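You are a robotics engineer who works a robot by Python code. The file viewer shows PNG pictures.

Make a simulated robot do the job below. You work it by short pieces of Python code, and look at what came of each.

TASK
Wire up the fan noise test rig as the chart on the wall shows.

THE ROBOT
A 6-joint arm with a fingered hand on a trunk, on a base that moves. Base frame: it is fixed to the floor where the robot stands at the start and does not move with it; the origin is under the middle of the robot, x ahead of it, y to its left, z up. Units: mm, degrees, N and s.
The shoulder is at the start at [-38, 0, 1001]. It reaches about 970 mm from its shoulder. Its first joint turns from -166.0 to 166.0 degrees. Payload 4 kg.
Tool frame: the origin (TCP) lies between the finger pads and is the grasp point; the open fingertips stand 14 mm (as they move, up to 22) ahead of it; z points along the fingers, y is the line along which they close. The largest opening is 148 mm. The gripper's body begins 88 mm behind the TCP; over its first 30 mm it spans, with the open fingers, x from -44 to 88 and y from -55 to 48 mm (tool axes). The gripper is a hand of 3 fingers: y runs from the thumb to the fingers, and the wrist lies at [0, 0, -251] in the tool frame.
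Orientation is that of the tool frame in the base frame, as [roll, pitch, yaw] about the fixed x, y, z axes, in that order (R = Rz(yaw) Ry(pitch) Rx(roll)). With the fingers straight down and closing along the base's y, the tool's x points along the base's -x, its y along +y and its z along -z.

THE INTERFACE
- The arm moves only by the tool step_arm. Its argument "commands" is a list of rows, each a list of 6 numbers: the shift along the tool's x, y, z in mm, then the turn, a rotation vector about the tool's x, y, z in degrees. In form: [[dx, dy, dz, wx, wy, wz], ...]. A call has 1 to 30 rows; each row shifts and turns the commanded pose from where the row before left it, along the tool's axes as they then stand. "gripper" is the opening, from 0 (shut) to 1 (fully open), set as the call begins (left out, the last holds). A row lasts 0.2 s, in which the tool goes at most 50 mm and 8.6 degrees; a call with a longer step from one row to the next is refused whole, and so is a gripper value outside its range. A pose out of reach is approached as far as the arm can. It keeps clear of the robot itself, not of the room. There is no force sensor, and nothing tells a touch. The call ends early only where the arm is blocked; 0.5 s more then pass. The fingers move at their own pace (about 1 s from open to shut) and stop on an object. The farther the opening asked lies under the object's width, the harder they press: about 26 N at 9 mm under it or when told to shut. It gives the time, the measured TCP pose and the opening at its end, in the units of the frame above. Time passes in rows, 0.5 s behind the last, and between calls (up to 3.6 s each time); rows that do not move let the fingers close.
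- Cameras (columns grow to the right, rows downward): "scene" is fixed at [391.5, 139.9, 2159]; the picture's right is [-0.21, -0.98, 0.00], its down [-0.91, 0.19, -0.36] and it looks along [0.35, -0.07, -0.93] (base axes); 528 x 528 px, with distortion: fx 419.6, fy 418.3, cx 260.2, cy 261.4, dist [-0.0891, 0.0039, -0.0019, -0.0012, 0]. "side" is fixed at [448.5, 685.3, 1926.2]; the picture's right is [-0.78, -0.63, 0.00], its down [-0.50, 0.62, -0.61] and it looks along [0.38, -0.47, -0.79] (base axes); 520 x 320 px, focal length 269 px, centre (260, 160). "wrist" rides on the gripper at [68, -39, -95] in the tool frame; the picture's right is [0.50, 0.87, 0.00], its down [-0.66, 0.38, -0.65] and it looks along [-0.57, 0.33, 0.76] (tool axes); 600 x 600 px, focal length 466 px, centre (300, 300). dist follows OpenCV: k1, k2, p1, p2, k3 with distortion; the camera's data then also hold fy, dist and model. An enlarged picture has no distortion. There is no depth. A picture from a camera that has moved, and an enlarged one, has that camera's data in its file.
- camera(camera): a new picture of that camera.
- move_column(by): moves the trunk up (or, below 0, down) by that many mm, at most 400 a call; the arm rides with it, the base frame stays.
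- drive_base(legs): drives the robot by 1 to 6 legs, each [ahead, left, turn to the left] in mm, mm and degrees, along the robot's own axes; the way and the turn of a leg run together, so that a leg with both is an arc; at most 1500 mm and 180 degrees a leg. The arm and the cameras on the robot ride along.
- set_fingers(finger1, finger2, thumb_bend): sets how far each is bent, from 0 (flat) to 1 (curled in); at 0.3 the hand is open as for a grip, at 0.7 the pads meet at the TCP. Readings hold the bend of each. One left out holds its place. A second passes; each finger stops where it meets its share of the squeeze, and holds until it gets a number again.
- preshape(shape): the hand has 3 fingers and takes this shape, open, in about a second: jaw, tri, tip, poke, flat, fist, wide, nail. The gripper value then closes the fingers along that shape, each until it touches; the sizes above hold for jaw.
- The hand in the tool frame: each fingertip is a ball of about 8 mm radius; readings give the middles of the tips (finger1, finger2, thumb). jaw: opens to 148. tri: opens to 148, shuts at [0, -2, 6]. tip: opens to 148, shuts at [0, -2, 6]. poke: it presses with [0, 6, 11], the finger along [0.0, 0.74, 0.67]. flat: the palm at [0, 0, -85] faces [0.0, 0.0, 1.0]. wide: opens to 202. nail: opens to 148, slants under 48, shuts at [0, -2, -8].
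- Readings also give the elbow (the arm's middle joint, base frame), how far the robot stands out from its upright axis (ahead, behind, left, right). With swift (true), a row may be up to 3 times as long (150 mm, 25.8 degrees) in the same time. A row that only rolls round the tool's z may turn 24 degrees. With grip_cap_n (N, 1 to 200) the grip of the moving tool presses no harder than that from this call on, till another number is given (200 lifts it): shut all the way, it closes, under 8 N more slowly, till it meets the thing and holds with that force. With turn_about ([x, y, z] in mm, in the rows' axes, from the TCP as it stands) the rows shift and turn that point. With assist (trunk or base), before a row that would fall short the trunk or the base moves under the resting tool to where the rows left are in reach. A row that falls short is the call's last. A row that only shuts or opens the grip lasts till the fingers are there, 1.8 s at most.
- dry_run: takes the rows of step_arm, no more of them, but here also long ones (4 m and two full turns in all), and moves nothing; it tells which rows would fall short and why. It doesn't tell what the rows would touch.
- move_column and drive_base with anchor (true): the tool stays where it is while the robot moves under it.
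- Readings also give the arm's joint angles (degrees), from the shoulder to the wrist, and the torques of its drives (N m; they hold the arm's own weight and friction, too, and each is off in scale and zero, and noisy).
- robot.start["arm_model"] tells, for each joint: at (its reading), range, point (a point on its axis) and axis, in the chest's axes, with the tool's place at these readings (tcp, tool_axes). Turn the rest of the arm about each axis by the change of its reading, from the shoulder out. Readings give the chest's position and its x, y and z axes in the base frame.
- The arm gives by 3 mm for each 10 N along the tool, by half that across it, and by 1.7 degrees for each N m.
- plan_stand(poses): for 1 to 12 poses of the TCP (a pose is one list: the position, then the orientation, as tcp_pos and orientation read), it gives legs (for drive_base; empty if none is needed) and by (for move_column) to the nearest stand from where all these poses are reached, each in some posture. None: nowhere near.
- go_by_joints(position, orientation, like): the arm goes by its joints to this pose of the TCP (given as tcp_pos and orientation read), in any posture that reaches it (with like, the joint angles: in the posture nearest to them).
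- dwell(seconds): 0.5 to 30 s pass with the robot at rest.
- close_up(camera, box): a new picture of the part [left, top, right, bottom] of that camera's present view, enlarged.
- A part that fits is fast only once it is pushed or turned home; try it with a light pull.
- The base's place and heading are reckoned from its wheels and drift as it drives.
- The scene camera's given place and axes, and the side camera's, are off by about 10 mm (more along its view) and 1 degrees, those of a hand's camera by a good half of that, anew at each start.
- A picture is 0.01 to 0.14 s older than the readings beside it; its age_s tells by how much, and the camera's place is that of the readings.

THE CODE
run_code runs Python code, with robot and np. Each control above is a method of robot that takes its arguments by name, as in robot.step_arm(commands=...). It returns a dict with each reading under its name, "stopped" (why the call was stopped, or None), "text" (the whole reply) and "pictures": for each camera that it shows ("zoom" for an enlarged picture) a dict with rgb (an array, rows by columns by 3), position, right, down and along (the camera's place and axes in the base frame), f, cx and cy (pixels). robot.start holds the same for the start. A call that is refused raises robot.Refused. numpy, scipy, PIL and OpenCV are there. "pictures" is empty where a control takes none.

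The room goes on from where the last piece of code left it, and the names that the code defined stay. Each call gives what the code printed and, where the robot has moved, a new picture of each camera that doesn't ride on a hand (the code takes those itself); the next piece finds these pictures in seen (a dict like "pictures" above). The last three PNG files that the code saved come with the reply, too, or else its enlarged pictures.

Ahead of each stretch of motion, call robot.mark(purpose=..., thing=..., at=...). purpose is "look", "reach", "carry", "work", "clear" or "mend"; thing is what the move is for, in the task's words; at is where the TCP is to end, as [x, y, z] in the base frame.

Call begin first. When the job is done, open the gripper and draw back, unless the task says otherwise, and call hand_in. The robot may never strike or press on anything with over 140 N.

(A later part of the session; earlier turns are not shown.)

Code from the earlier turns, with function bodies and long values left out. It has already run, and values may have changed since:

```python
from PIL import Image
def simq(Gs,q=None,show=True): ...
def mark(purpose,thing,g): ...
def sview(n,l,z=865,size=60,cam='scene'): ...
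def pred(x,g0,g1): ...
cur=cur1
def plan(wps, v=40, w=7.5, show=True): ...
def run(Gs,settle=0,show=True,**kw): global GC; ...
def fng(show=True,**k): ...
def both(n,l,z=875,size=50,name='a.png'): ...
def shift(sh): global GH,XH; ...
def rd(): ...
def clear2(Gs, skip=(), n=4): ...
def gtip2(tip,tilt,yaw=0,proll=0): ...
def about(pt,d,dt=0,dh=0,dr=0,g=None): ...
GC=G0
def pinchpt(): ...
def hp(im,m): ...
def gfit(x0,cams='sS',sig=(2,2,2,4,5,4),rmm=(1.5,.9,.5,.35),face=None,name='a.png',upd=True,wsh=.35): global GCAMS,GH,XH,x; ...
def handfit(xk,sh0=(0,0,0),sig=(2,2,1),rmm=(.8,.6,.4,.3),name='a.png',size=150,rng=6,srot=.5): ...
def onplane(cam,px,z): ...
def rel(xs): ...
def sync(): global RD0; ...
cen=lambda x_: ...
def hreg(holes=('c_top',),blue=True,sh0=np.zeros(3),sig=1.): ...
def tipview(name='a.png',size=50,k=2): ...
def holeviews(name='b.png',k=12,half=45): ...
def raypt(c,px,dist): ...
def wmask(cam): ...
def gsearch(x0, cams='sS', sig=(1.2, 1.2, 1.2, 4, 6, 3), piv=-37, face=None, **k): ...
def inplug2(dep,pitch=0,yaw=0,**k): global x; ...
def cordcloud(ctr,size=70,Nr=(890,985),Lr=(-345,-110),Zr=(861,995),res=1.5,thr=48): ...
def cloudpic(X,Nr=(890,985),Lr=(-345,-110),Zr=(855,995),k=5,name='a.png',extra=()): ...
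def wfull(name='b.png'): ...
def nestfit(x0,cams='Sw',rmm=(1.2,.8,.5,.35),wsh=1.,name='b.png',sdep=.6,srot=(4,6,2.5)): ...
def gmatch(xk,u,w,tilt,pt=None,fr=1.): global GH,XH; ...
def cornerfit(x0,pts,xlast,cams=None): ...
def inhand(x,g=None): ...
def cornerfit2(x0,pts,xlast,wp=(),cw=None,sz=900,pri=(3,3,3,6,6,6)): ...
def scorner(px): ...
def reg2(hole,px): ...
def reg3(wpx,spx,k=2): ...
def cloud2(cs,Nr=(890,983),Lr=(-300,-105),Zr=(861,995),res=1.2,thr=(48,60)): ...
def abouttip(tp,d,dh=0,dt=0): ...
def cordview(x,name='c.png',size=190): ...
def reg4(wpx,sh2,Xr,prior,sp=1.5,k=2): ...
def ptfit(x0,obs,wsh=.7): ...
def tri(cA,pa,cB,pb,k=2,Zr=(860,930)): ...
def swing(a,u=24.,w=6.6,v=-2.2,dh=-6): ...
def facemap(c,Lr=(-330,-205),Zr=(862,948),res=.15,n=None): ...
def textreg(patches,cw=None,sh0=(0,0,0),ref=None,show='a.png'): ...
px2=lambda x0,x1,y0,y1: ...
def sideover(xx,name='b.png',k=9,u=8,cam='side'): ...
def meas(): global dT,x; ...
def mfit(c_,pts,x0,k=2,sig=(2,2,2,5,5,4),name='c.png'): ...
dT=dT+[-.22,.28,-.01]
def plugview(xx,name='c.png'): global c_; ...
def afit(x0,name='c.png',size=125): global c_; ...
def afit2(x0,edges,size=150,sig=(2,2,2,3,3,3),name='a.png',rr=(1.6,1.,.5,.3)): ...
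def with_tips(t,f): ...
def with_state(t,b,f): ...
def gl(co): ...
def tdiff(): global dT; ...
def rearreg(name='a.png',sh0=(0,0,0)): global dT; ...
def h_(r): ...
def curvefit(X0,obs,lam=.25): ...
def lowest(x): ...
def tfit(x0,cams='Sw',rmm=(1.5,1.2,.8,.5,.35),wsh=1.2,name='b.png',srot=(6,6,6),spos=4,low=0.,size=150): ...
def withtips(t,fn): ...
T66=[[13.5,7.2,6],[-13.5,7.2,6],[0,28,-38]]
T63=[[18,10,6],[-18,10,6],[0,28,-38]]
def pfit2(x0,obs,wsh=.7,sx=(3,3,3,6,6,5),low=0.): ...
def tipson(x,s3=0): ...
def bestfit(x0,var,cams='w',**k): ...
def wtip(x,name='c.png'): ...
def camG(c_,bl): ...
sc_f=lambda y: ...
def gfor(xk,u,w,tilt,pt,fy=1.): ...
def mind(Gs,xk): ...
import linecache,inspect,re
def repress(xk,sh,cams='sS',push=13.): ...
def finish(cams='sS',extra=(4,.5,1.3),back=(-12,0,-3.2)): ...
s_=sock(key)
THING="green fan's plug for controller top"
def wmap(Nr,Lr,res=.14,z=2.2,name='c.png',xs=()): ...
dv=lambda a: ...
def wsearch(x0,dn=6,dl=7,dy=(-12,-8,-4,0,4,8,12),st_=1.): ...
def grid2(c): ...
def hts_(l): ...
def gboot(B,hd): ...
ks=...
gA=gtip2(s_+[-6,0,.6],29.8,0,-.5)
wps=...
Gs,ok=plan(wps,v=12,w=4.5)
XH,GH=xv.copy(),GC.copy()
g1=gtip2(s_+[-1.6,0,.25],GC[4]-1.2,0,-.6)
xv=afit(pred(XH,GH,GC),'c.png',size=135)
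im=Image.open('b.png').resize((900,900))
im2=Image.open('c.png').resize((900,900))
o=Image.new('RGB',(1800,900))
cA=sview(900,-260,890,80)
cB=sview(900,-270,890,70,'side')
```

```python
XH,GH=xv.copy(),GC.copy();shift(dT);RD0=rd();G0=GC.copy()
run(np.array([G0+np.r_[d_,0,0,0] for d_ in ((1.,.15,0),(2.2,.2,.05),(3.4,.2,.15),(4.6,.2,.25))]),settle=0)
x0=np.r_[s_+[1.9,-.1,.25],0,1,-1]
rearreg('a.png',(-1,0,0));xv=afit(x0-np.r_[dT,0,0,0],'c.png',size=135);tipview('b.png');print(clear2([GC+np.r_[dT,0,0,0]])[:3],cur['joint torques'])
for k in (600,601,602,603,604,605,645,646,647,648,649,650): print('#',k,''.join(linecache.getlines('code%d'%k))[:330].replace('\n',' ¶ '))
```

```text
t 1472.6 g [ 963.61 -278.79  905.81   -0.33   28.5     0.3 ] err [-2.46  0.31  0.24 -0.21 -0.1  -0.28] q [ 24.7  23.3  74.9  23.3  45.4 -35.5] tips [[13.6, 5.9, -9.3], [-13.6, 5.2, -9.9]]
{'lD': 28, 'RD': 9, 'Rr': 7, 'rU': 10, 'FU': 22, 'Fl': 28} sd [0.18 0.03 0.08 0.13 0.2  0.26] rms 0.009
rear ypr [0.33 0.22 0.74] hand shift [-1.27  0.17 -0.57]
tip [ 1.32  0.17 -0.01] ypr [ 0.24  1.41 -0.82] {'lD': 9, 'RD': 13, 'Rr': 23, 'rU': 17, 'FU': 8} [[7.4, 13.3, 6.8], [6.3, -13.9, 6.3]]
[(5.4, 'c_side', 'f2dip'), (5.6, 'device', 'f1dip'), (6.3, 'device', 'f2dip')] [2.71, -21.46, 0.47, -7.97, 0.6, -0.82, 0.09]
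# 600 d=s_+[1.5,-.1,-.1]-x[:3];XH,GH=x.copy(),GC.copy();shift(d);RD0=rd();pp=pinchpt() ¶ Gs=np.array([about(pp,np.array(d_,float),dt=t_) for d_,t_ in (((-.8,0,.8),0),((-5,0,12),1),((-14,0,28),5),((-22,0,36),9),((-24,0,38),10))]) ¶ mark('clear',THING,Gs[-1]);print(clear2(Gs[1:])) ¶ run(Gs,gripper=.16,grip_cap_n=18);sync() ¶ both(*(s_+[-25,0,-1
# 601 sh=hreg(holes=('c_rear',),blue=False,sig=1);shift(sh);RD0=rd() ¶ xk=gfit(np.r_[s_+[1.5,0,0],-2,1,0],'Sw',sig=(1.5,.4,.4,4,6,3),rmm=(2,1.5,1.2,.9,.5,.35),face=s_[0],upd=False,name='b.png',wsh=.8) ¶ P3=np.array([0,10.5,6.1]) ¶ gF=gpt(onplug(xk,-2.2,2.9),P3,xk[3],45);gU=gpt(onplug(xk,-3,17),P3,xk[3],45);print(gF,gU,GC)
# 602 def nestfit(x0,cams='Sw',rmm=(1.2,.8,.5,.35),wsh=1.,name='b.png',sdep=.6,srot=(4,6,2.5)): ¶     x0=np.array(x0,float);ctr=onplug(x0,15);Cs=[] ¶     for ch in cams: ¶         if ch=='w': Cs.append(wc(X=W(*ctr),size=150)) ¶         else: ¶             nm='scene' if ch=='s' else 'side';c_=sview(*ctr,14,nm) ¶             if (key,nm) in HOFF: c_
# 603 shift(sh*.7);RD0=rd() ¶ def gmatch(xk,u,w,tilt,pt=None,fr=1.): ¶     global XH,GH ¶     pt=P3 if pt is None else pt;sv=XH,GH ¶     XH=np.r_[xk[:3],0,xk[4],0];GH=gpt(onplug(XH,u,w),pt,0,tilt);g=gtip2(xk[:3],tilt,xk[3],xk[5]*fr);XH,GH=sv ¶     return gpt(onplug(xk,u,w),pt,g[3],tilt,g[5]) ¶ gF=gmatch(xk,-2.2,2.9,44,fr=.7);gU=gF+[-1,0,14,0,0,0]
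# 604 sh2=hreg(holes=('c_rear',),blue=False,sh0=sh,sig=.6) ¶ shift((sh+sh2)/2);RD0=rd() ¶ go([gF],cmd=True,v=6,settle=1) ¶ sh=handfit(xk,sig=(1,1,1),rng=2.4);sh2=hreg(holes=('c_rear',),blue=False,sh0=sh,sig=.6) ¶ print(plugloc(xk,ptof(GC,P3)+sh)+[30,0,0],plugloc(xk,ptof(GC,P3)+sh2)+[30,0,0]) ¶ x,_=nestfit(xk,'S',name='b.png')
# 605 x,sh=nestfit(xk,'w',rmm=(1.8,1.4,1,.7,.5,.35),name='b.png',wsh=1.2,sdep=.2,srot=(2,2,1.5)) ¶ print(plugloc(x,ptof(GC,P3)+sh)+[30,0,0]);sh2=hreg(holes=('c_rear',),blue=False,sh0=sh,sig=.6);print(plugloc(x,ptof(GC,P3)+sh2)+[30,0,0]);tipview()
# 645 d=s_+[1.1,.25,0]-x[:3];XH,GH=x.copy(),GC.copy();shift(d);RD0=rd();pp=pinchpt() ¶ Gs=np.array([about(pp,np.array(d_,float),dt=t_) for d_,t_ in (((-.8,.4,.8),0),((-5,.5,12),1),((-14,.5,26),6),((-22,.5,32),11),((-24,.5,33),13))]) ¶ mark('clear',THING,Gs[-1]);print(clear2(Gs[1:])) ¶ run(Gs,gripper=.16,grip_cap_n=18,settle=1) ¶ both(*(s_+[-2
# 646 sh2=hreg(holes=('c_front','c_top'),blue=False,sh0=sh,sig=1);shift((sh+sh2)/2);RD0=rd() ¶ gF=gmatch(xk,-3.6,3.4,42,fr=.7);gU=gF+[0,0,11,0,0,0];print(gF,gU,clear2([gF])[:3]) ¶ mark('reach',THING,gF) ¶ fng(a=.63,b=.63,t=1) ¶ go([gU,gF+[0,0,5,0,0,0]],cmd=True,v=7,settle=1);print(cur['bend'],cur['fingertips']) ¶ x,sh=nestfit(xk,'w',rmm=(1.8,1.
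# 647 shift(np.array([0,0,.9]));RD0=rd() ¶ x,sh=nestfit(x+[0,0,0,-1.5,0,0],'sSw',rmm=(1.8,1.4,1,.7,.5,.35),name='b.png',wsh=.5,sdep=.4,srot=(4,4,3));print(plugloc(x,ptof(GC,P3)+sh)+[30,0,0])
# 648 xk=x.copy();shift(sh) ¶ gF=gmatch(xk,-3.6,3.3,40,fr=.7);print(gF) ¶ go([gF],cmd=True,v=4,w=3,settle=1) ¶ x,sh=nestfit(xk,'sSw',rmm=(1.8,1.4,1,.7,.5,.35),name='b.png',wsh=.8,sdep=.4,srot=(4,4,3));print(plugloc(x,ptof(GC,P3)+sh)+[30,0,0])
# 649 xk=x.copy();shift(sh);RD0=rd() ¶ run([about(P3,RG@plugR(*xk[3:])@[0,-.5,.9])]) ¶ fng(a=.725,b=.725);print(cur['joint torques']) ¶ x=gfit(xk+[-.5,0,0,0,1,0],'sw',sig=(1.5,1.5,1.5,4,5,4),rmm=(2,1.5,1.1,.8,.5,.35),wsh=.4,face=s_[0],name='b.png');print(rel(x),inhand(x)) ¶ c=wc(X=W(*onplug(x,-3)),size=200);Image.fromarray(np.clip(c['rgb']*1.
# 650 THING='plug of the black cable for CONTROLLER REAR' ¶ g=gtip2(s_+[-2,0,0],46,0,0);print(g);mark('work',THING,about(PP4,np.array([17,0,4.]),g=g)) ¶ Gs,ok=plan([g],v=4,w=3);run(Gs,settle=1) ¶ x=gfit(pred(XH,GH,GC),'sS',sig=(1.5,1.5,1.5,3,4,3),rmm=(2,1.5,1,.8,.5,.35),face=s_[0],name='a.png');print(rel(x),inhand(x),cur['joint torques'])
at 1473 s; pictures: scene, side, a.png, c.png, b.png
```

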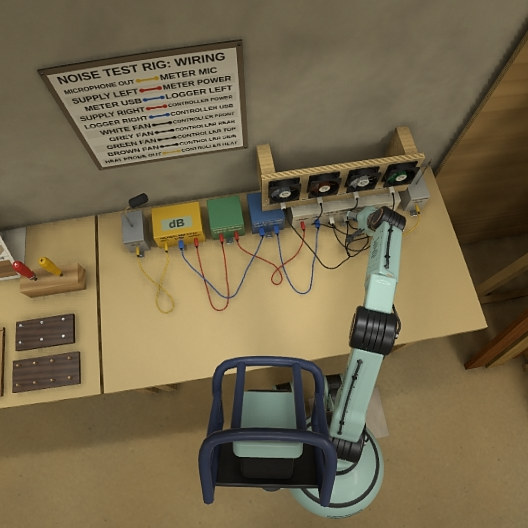

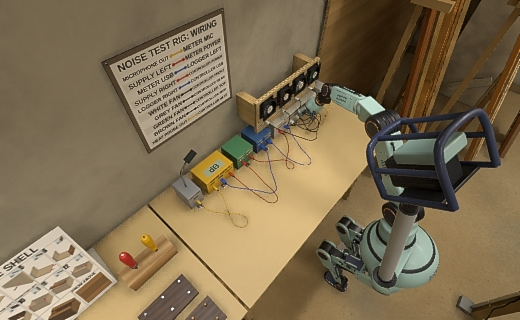

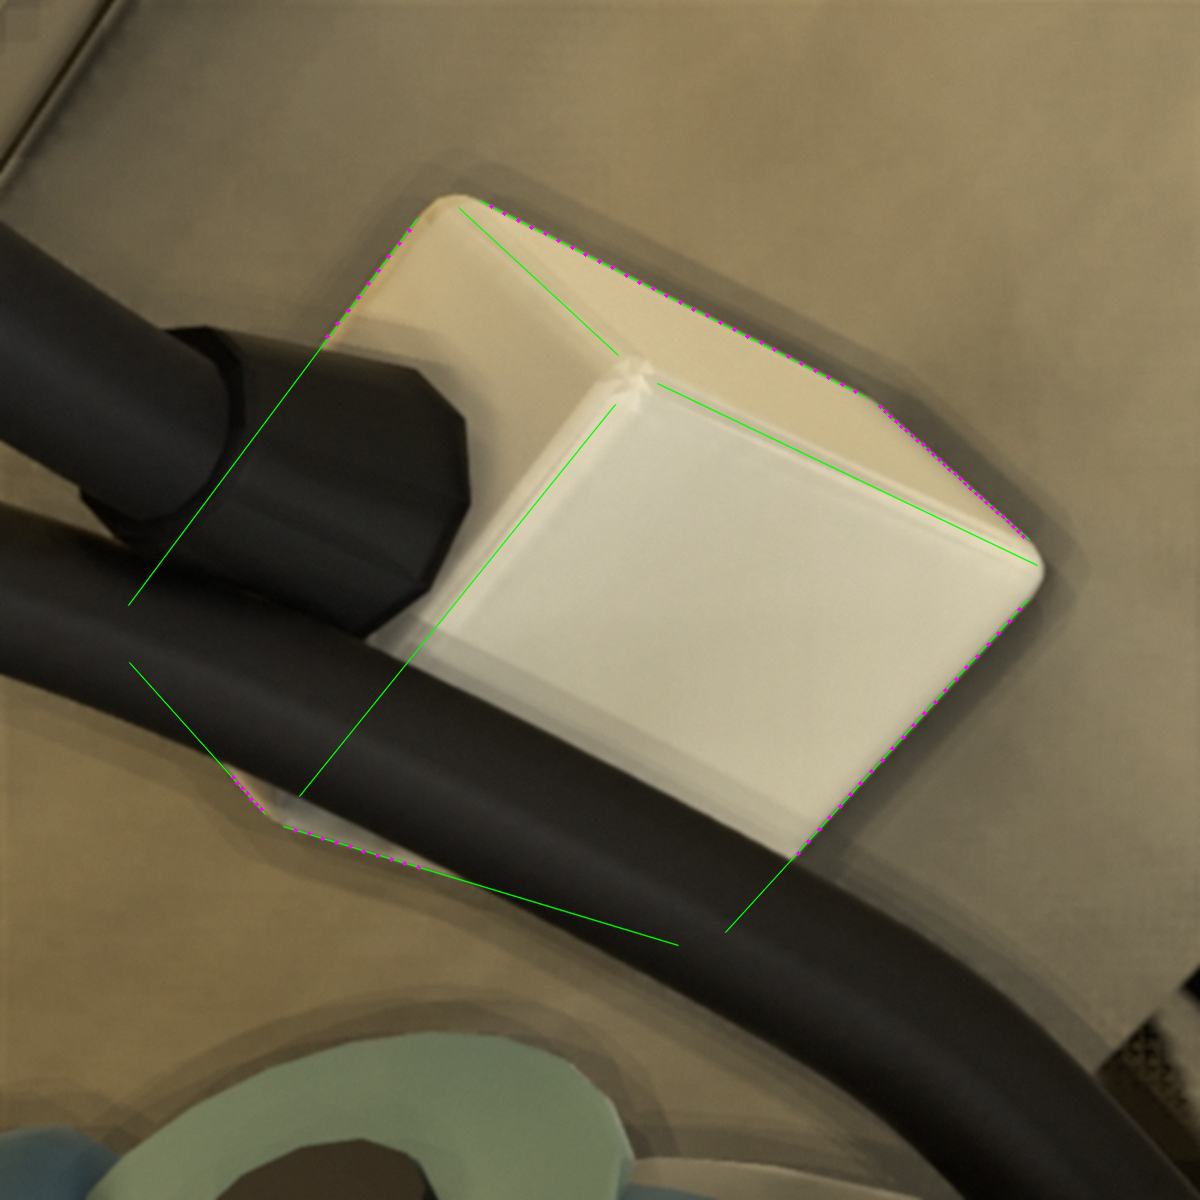

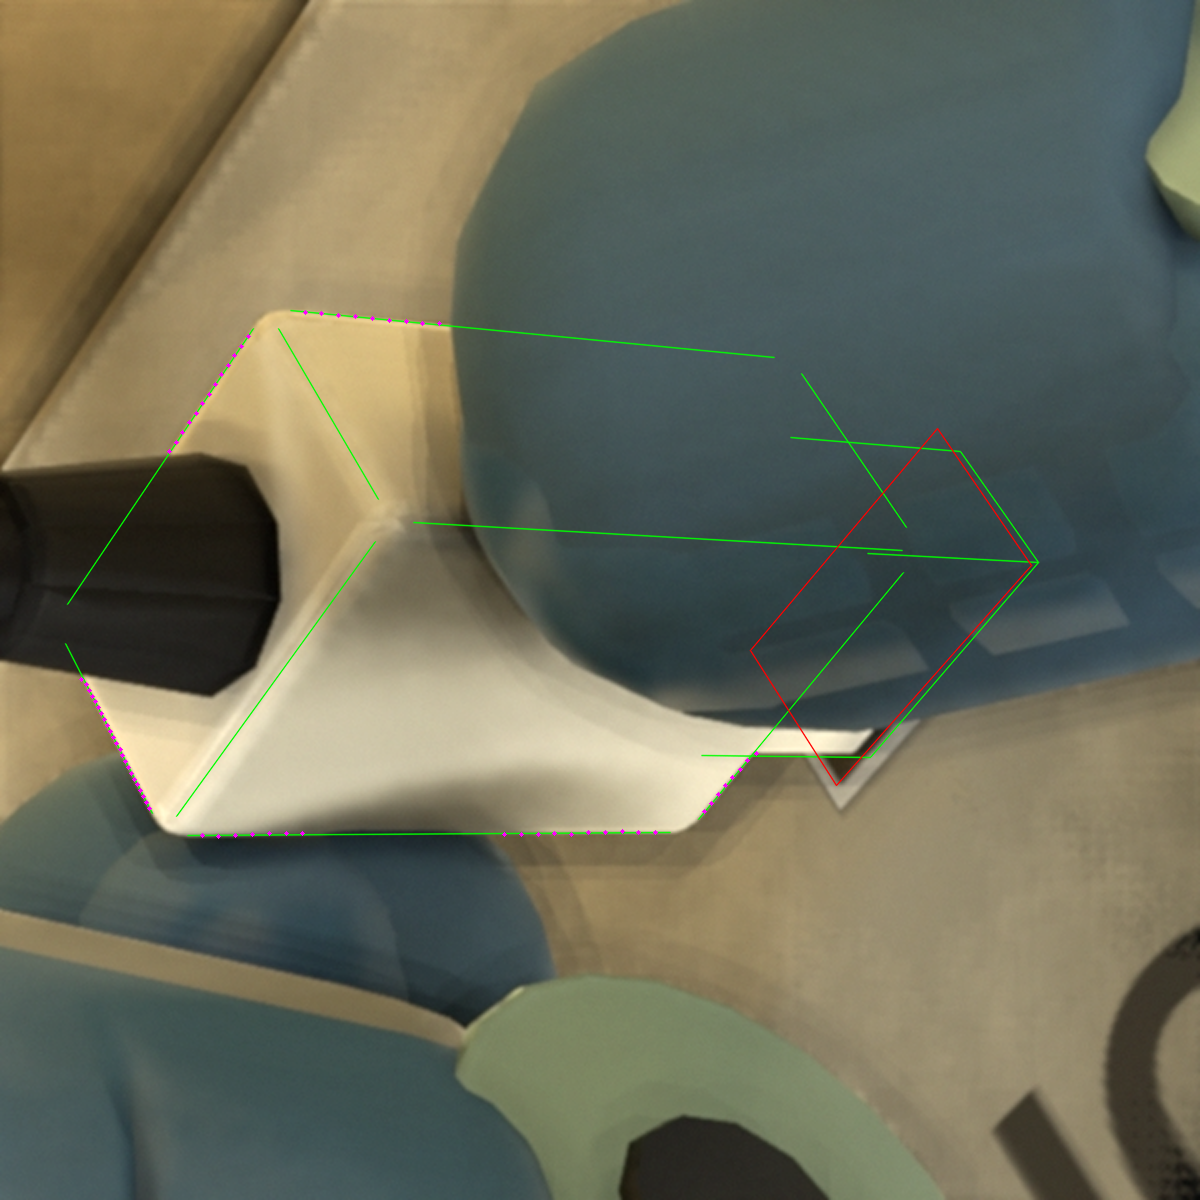

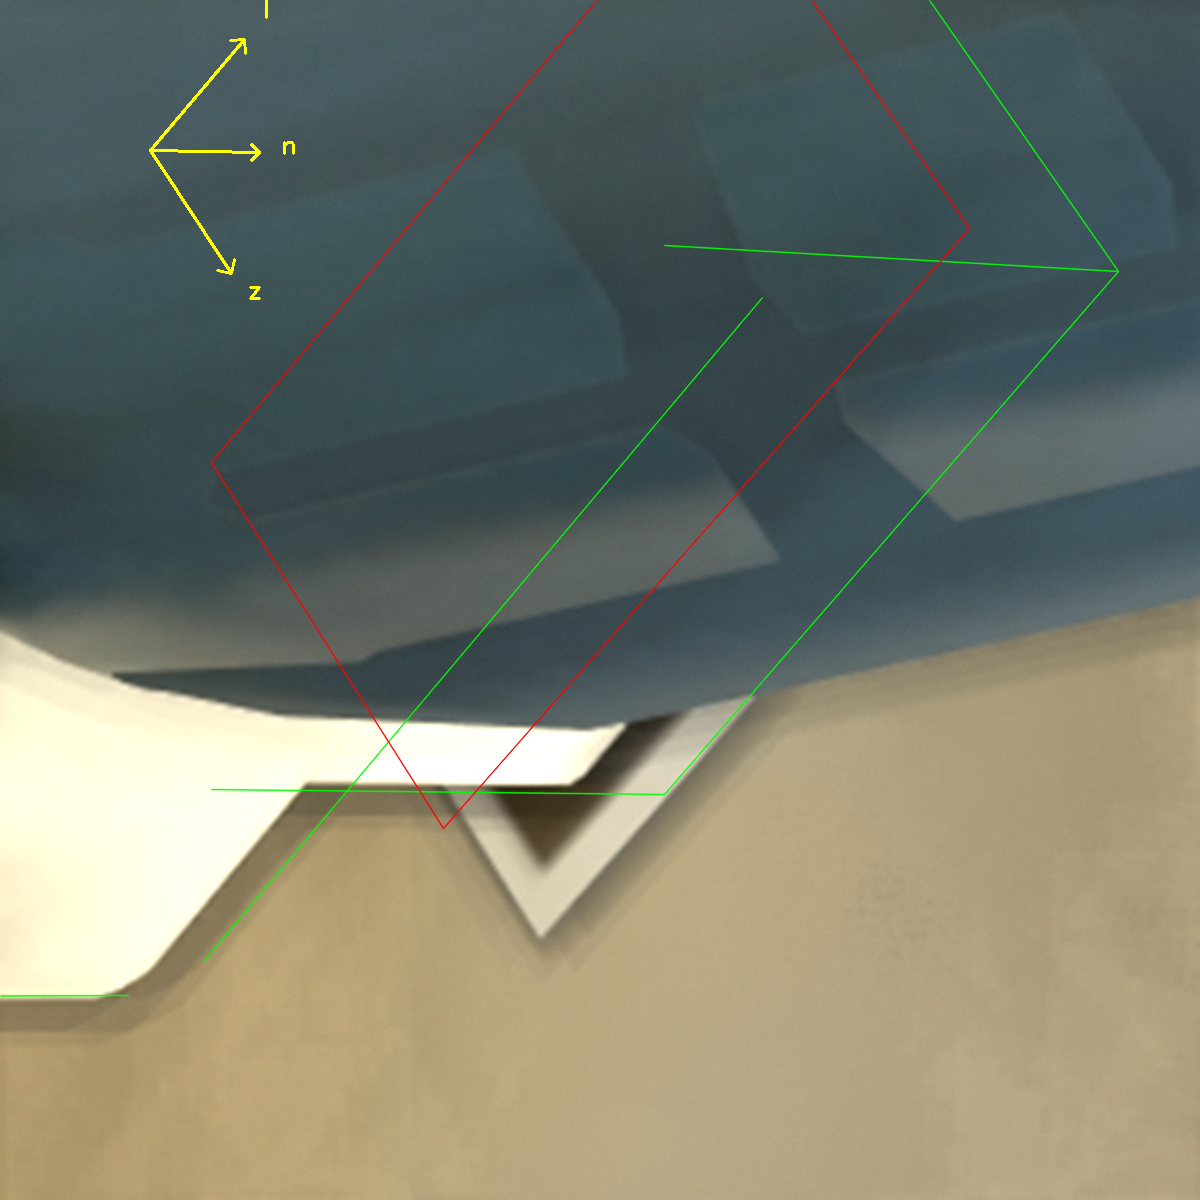

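```python
XH,GH=xv.copy(),GC.copy();shift(dT);RD0=rd();pp=pinchpt()
Gs=np.array([about(pp,np.array(d_,float),dt=t_) for d_,t_ in (((-.8,0,.8),0),((-5,0,12),1),((-14,0,26),7),((-22,0,32),13),((-24,0,33),15.5))])
mark('clear',THING,Gs[-1]);print(clear2(Gs[1:])[:3])
run(Gs,gripper=.16,grip_cap_n=18,settle=1);print(cur['bend'],cur['fingertips'])
fng(a=.63,b=.63,t=1)
wfull('c.png')
xk,sh=nestfit(np.r_[s_+[1.2,0,0],0,2,0],rmm=(1.8,1.2,.8,.5,.35));both(*(s_+[-30,10,-5]),50,'a.png')
```

```text
[(10.7, 'device', 'f1dip'), (11.4, 'device', 'f2dip'), (12.6, 'device', 'thtip')]
t 1474.1 g [ 938.76 -280.63  938.86   -0.13   43.9     0.7 ] err [-2.07 -1.69  0.19 -0.01 -0.2   0.12] q [ 28.4  13.5  92.8  52.5  30.9 -64.1] tips [[17.1, 10.3, -8.5], [-17.9, 10.4, -7.4]]
[0.69, 0.69, 0.57] [[17.1, 10.3, -8.5], [-17.9, 10.4, -7.4], [0.2, -20.1, -7.9]]
t 1475.4 bend [0.7, 0.71, 0.93] [[11.0, 6.3, -0.9], [-10.9, 5.7, -2.6], [0.3, 18.1, -29.0]] w 17.4
nest [ 2.1  -0.08  0.07] [-1.7  10.65 -1.43] hand shift [-3.5   0.7  -0.71]
at 1475 s; pictures: scene, side, c.png, b.png, a.png
```

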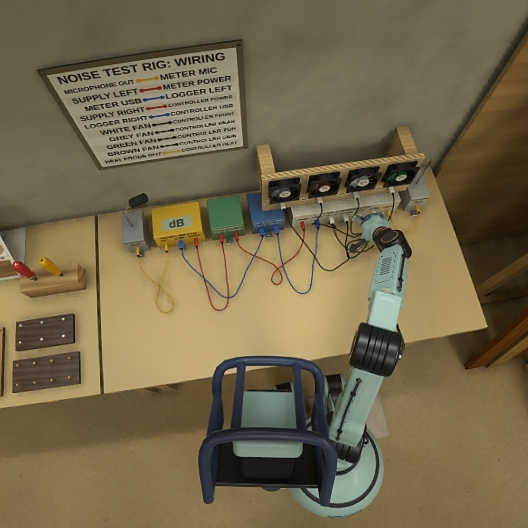

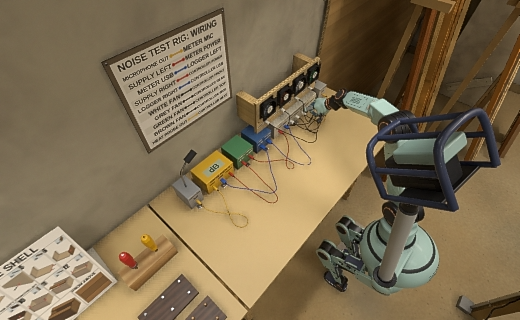

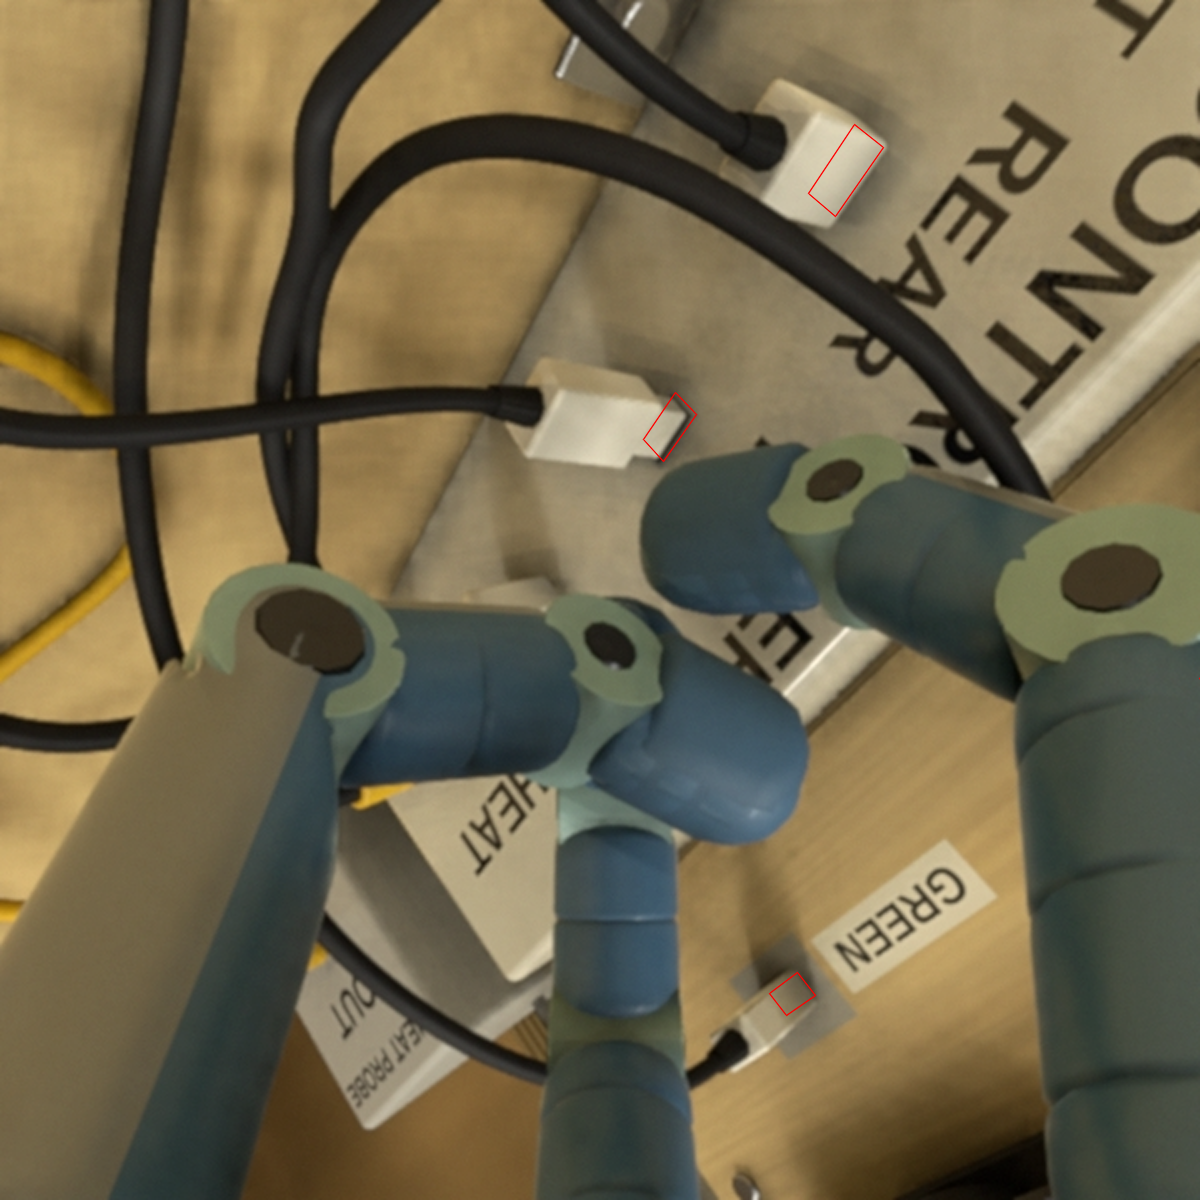

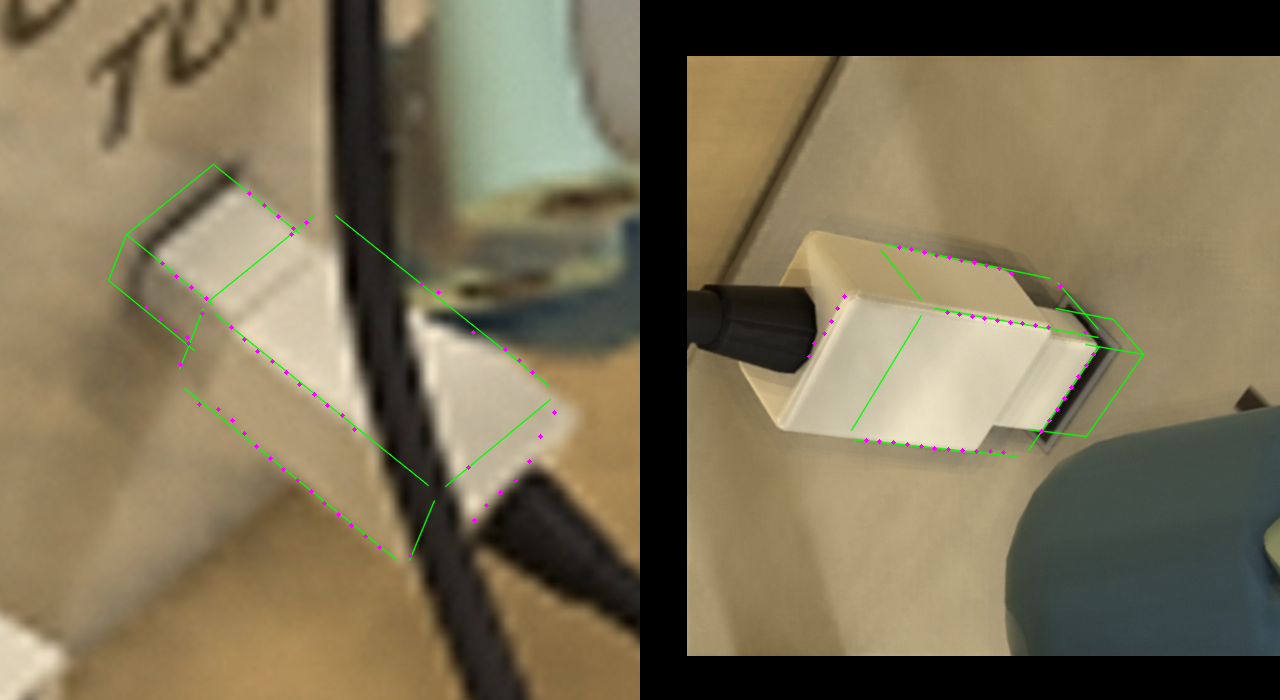

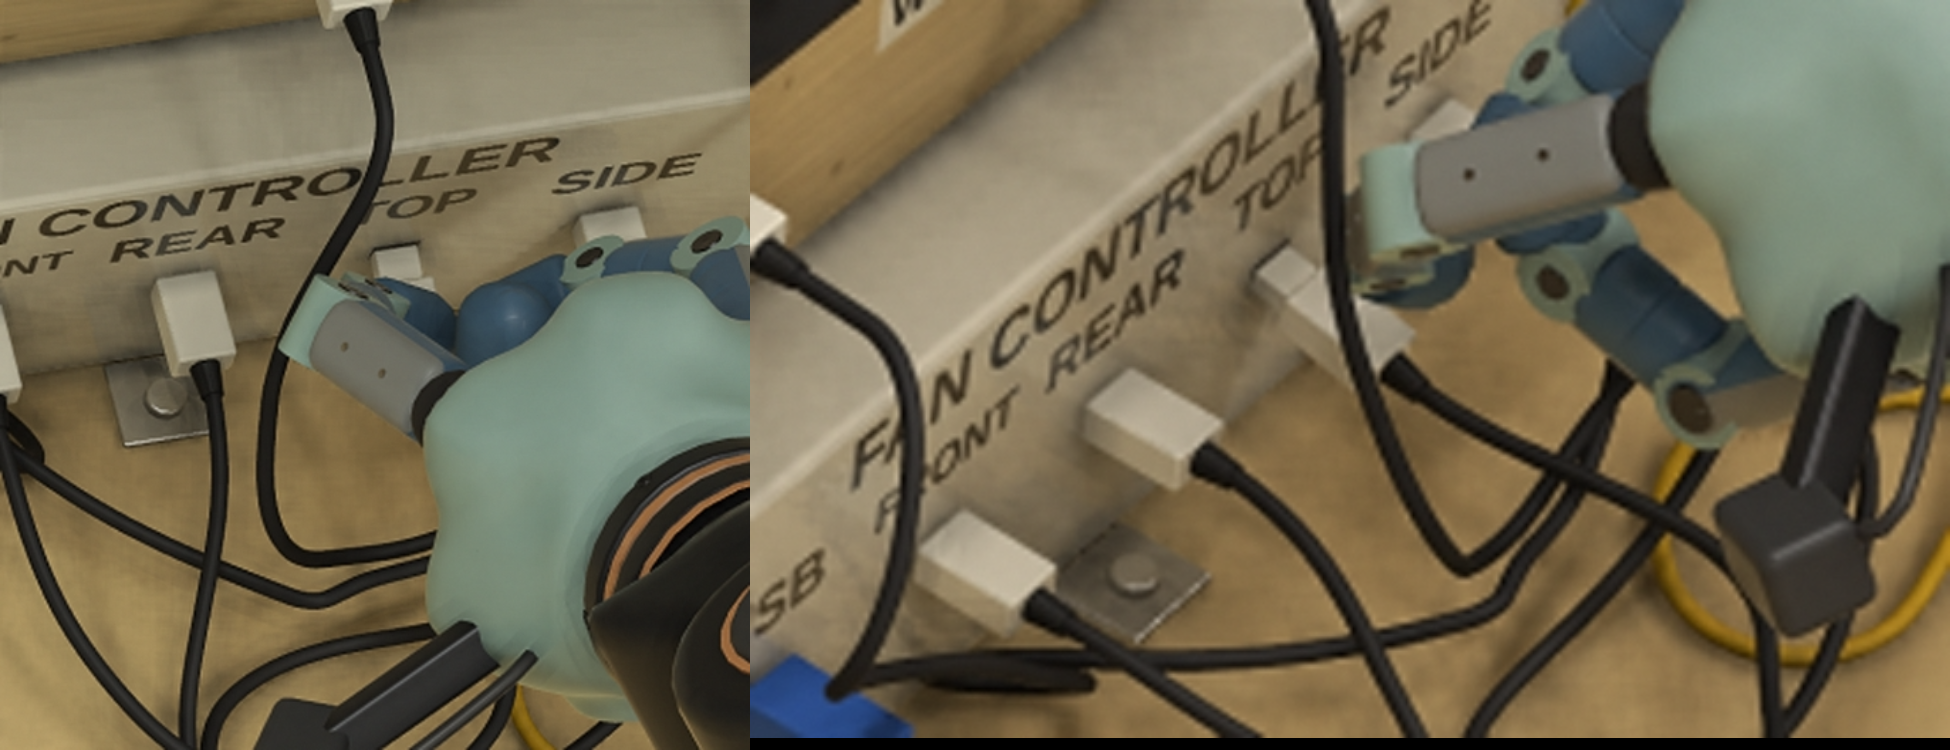

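```python
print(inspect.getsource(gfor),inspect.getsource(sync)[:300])
rearreg('a.png',(1,0,0));print(cur['bend'],cur['fingertips'],cur['time'])
xk,sh=nestfit(np.r_[s_+[.3,0,0],-2,10,-1],'sSw',rmm=(1.2,.8,.5,.35),wsh=1.2,sdep=.5,srot=(3,3,2),name='b.png')
xa=afit2(xk-np.r_[dT,0,0,0],('lD','RD','Rr','rU','FU','Fl'),sig=(2,2,2,3,3,3),name='a.png',rr=(1.5,1.,.5,.3));print('afit',xa[:3]+dT-s_,xa[3:])
for u,w in ((-6.8,4.2),(-3.6,3.4)):
    g=gmatch(xk,u,w,44,fr=.7);print(g,withtips(T63,lambda:clear2([g])[:4]),withtips(T66,lambda:clear2([g])[:2]))
g=gmatch(np.r_[s_+[1.3,0,0],0,2,0],-6.8,4.2,44);print(withtips(T63,lambda:clear2([g])[:4]))
wfull('c.png')
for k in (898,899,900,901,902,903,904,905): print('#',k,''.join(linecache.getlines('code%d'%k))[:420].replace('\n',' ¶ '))
```

```text
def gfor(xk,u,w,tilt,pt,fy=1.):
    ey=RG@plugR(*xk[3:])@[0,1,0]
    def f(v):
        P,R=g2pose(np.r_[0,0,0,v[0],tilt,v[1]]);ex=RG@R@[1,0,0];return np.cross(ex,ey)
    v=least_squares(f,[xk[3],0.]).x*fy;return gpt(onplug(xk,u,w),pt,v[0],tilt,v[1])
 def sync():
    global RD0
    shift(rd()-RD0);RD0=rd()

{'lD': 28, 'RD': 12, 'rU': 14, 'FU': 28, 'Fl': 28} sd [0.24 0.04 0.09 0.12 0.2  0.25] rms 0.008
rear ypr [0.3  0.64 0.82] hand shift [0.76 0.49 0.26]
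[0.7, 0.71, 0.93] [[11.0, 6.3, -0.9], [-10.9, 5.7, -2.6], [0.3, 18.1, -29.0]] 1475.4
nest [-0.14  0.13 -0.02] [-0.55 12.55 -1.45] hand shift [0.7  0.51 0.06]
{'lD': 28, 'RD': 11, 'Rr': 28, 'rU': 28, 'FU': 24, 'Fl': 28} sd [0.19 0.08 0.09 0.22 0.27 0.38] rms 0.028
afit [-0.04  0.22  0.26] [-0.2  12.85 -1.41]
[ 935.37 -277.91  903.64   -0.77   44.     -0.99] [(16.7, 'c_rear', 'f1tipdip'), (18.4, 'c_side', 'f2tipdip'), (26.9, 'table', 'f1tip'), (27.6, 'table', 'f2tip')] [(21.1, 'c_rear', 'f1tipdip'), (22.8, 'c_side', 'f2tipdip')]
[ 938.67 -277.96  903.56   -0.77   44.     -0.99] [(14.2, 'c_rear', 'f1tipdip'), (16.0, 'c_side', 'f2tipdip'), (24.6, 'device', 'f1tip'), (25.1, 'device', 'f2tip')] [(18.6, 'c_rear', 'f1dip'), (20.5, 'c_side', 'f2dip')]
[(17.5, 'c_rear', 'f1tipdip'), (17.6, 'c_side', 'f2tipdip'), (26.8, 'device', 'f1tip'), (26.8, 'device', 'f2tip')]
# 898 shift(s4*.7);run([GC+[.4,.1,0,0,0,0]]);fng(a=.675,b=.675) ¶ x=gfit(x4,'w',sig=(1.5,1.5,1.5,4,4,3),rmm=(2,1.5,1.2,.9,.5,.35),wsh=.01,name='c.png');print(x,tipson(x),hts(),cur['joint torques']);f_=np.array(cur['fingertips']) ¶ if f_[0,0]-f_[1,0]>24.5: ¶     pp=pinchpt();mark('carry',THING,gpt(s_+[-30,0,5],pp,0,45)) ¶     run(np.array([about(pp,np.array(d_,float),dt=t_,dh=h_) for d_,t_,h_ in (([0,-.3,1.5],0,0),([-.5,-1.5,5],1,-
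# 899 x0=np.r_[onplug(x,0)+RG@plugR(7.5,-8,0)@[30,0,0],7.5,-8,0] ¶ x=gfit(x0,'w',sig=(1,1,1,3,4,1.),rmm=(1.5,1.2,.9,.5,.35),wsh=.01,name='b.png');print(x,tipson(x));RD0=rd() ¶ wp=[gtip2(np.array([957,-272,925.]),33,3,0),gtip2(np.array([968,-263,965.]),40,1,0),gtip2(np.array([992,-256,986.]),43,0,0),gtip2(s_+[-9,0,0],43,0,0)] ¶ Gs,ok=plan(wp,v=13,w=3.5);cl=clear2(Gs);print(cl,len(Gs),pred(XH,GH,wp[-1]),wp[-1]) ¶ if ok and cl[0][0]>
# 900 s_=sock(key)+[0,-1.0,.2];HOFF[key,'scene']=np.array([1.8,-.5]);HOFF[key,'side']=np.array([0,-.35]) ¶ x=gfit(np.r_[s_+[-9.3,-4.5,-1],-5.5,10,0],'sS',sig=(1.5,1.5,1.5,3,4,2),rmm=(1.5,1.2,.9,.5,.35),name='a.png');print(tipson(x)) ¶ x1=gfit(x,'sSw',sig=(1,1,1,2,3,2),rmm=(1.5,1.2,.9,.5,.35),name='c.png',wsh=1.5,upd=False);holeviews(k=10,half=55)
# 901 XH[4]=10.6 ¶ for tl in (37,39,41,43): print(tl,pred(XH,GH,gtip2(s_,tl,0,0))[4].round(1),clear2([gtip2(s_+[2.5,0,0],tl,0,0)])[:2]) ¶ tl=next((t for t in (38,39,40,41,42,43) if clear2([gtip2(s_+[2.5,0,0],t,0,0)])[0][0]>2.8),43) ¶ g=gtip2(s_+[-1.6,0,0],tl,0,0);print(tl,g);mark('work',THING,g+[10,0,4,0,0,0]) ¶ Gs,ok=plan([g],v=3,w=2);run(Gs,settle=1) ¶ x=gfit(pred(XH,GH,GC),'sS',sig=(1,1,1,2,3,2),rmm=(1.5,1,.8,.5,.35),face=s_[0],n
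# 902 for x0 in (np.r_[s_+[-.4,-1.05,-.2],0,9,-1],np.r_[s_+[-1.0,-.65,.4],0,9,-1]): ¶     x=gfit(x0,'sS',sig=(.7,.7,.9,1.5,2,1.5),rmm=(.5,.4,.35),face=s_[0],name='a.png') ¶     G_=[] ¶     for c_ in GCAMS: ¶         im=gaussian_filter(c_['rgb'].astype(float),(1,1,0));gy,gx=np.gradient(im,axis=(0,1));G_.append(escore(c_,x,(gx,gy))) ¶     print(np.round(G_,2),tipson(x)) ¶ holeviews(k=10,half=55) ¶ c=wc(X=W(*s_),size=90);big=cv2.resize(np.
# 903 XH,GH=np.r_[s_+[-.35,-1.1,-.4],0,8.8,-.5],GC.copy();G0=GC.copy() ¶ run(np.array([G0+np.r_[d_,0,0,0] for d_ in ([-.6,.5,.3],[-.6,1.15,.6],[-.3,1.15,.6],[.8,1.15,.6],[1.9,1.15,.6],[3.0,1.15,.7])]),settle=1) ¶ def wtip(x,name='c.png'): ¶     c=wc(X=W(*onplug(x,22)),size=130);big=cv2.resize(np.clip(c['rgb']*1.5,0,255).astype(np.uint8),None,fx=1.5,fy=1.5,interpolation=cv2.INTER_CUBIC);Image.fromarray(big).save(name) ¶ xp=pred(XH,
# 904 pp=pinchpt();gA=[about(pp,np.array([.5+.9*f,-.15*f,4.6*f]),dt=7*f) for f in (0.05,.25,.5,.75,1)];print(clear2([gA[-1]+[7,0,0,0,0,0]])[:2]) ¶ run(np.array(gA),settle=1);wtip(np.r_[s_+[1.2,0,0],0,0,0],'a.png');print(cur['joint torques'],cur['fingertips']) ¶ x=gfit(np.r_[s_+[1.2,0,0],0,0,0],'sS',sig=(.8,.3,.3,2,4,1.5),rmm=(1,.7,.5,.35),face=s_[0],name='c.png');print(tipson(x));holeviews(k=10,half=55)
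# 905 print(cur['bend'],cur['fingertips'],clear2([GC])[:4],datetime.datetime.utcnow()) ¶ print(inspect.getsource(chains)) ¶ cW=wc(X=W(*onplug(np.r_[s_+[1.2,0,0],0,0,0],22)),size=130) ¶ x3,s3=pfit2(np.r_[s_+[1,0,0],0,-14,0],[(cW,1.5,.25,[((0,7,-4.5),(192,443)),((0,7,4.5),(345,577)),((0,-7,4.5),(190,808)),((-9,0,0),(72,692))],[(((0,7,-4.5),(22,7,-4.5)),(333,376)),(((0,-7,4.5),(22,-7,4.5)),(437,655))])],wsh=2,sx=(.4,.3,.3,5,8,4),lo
at 1475 s; pictures: b.png, a.png, c.png
```

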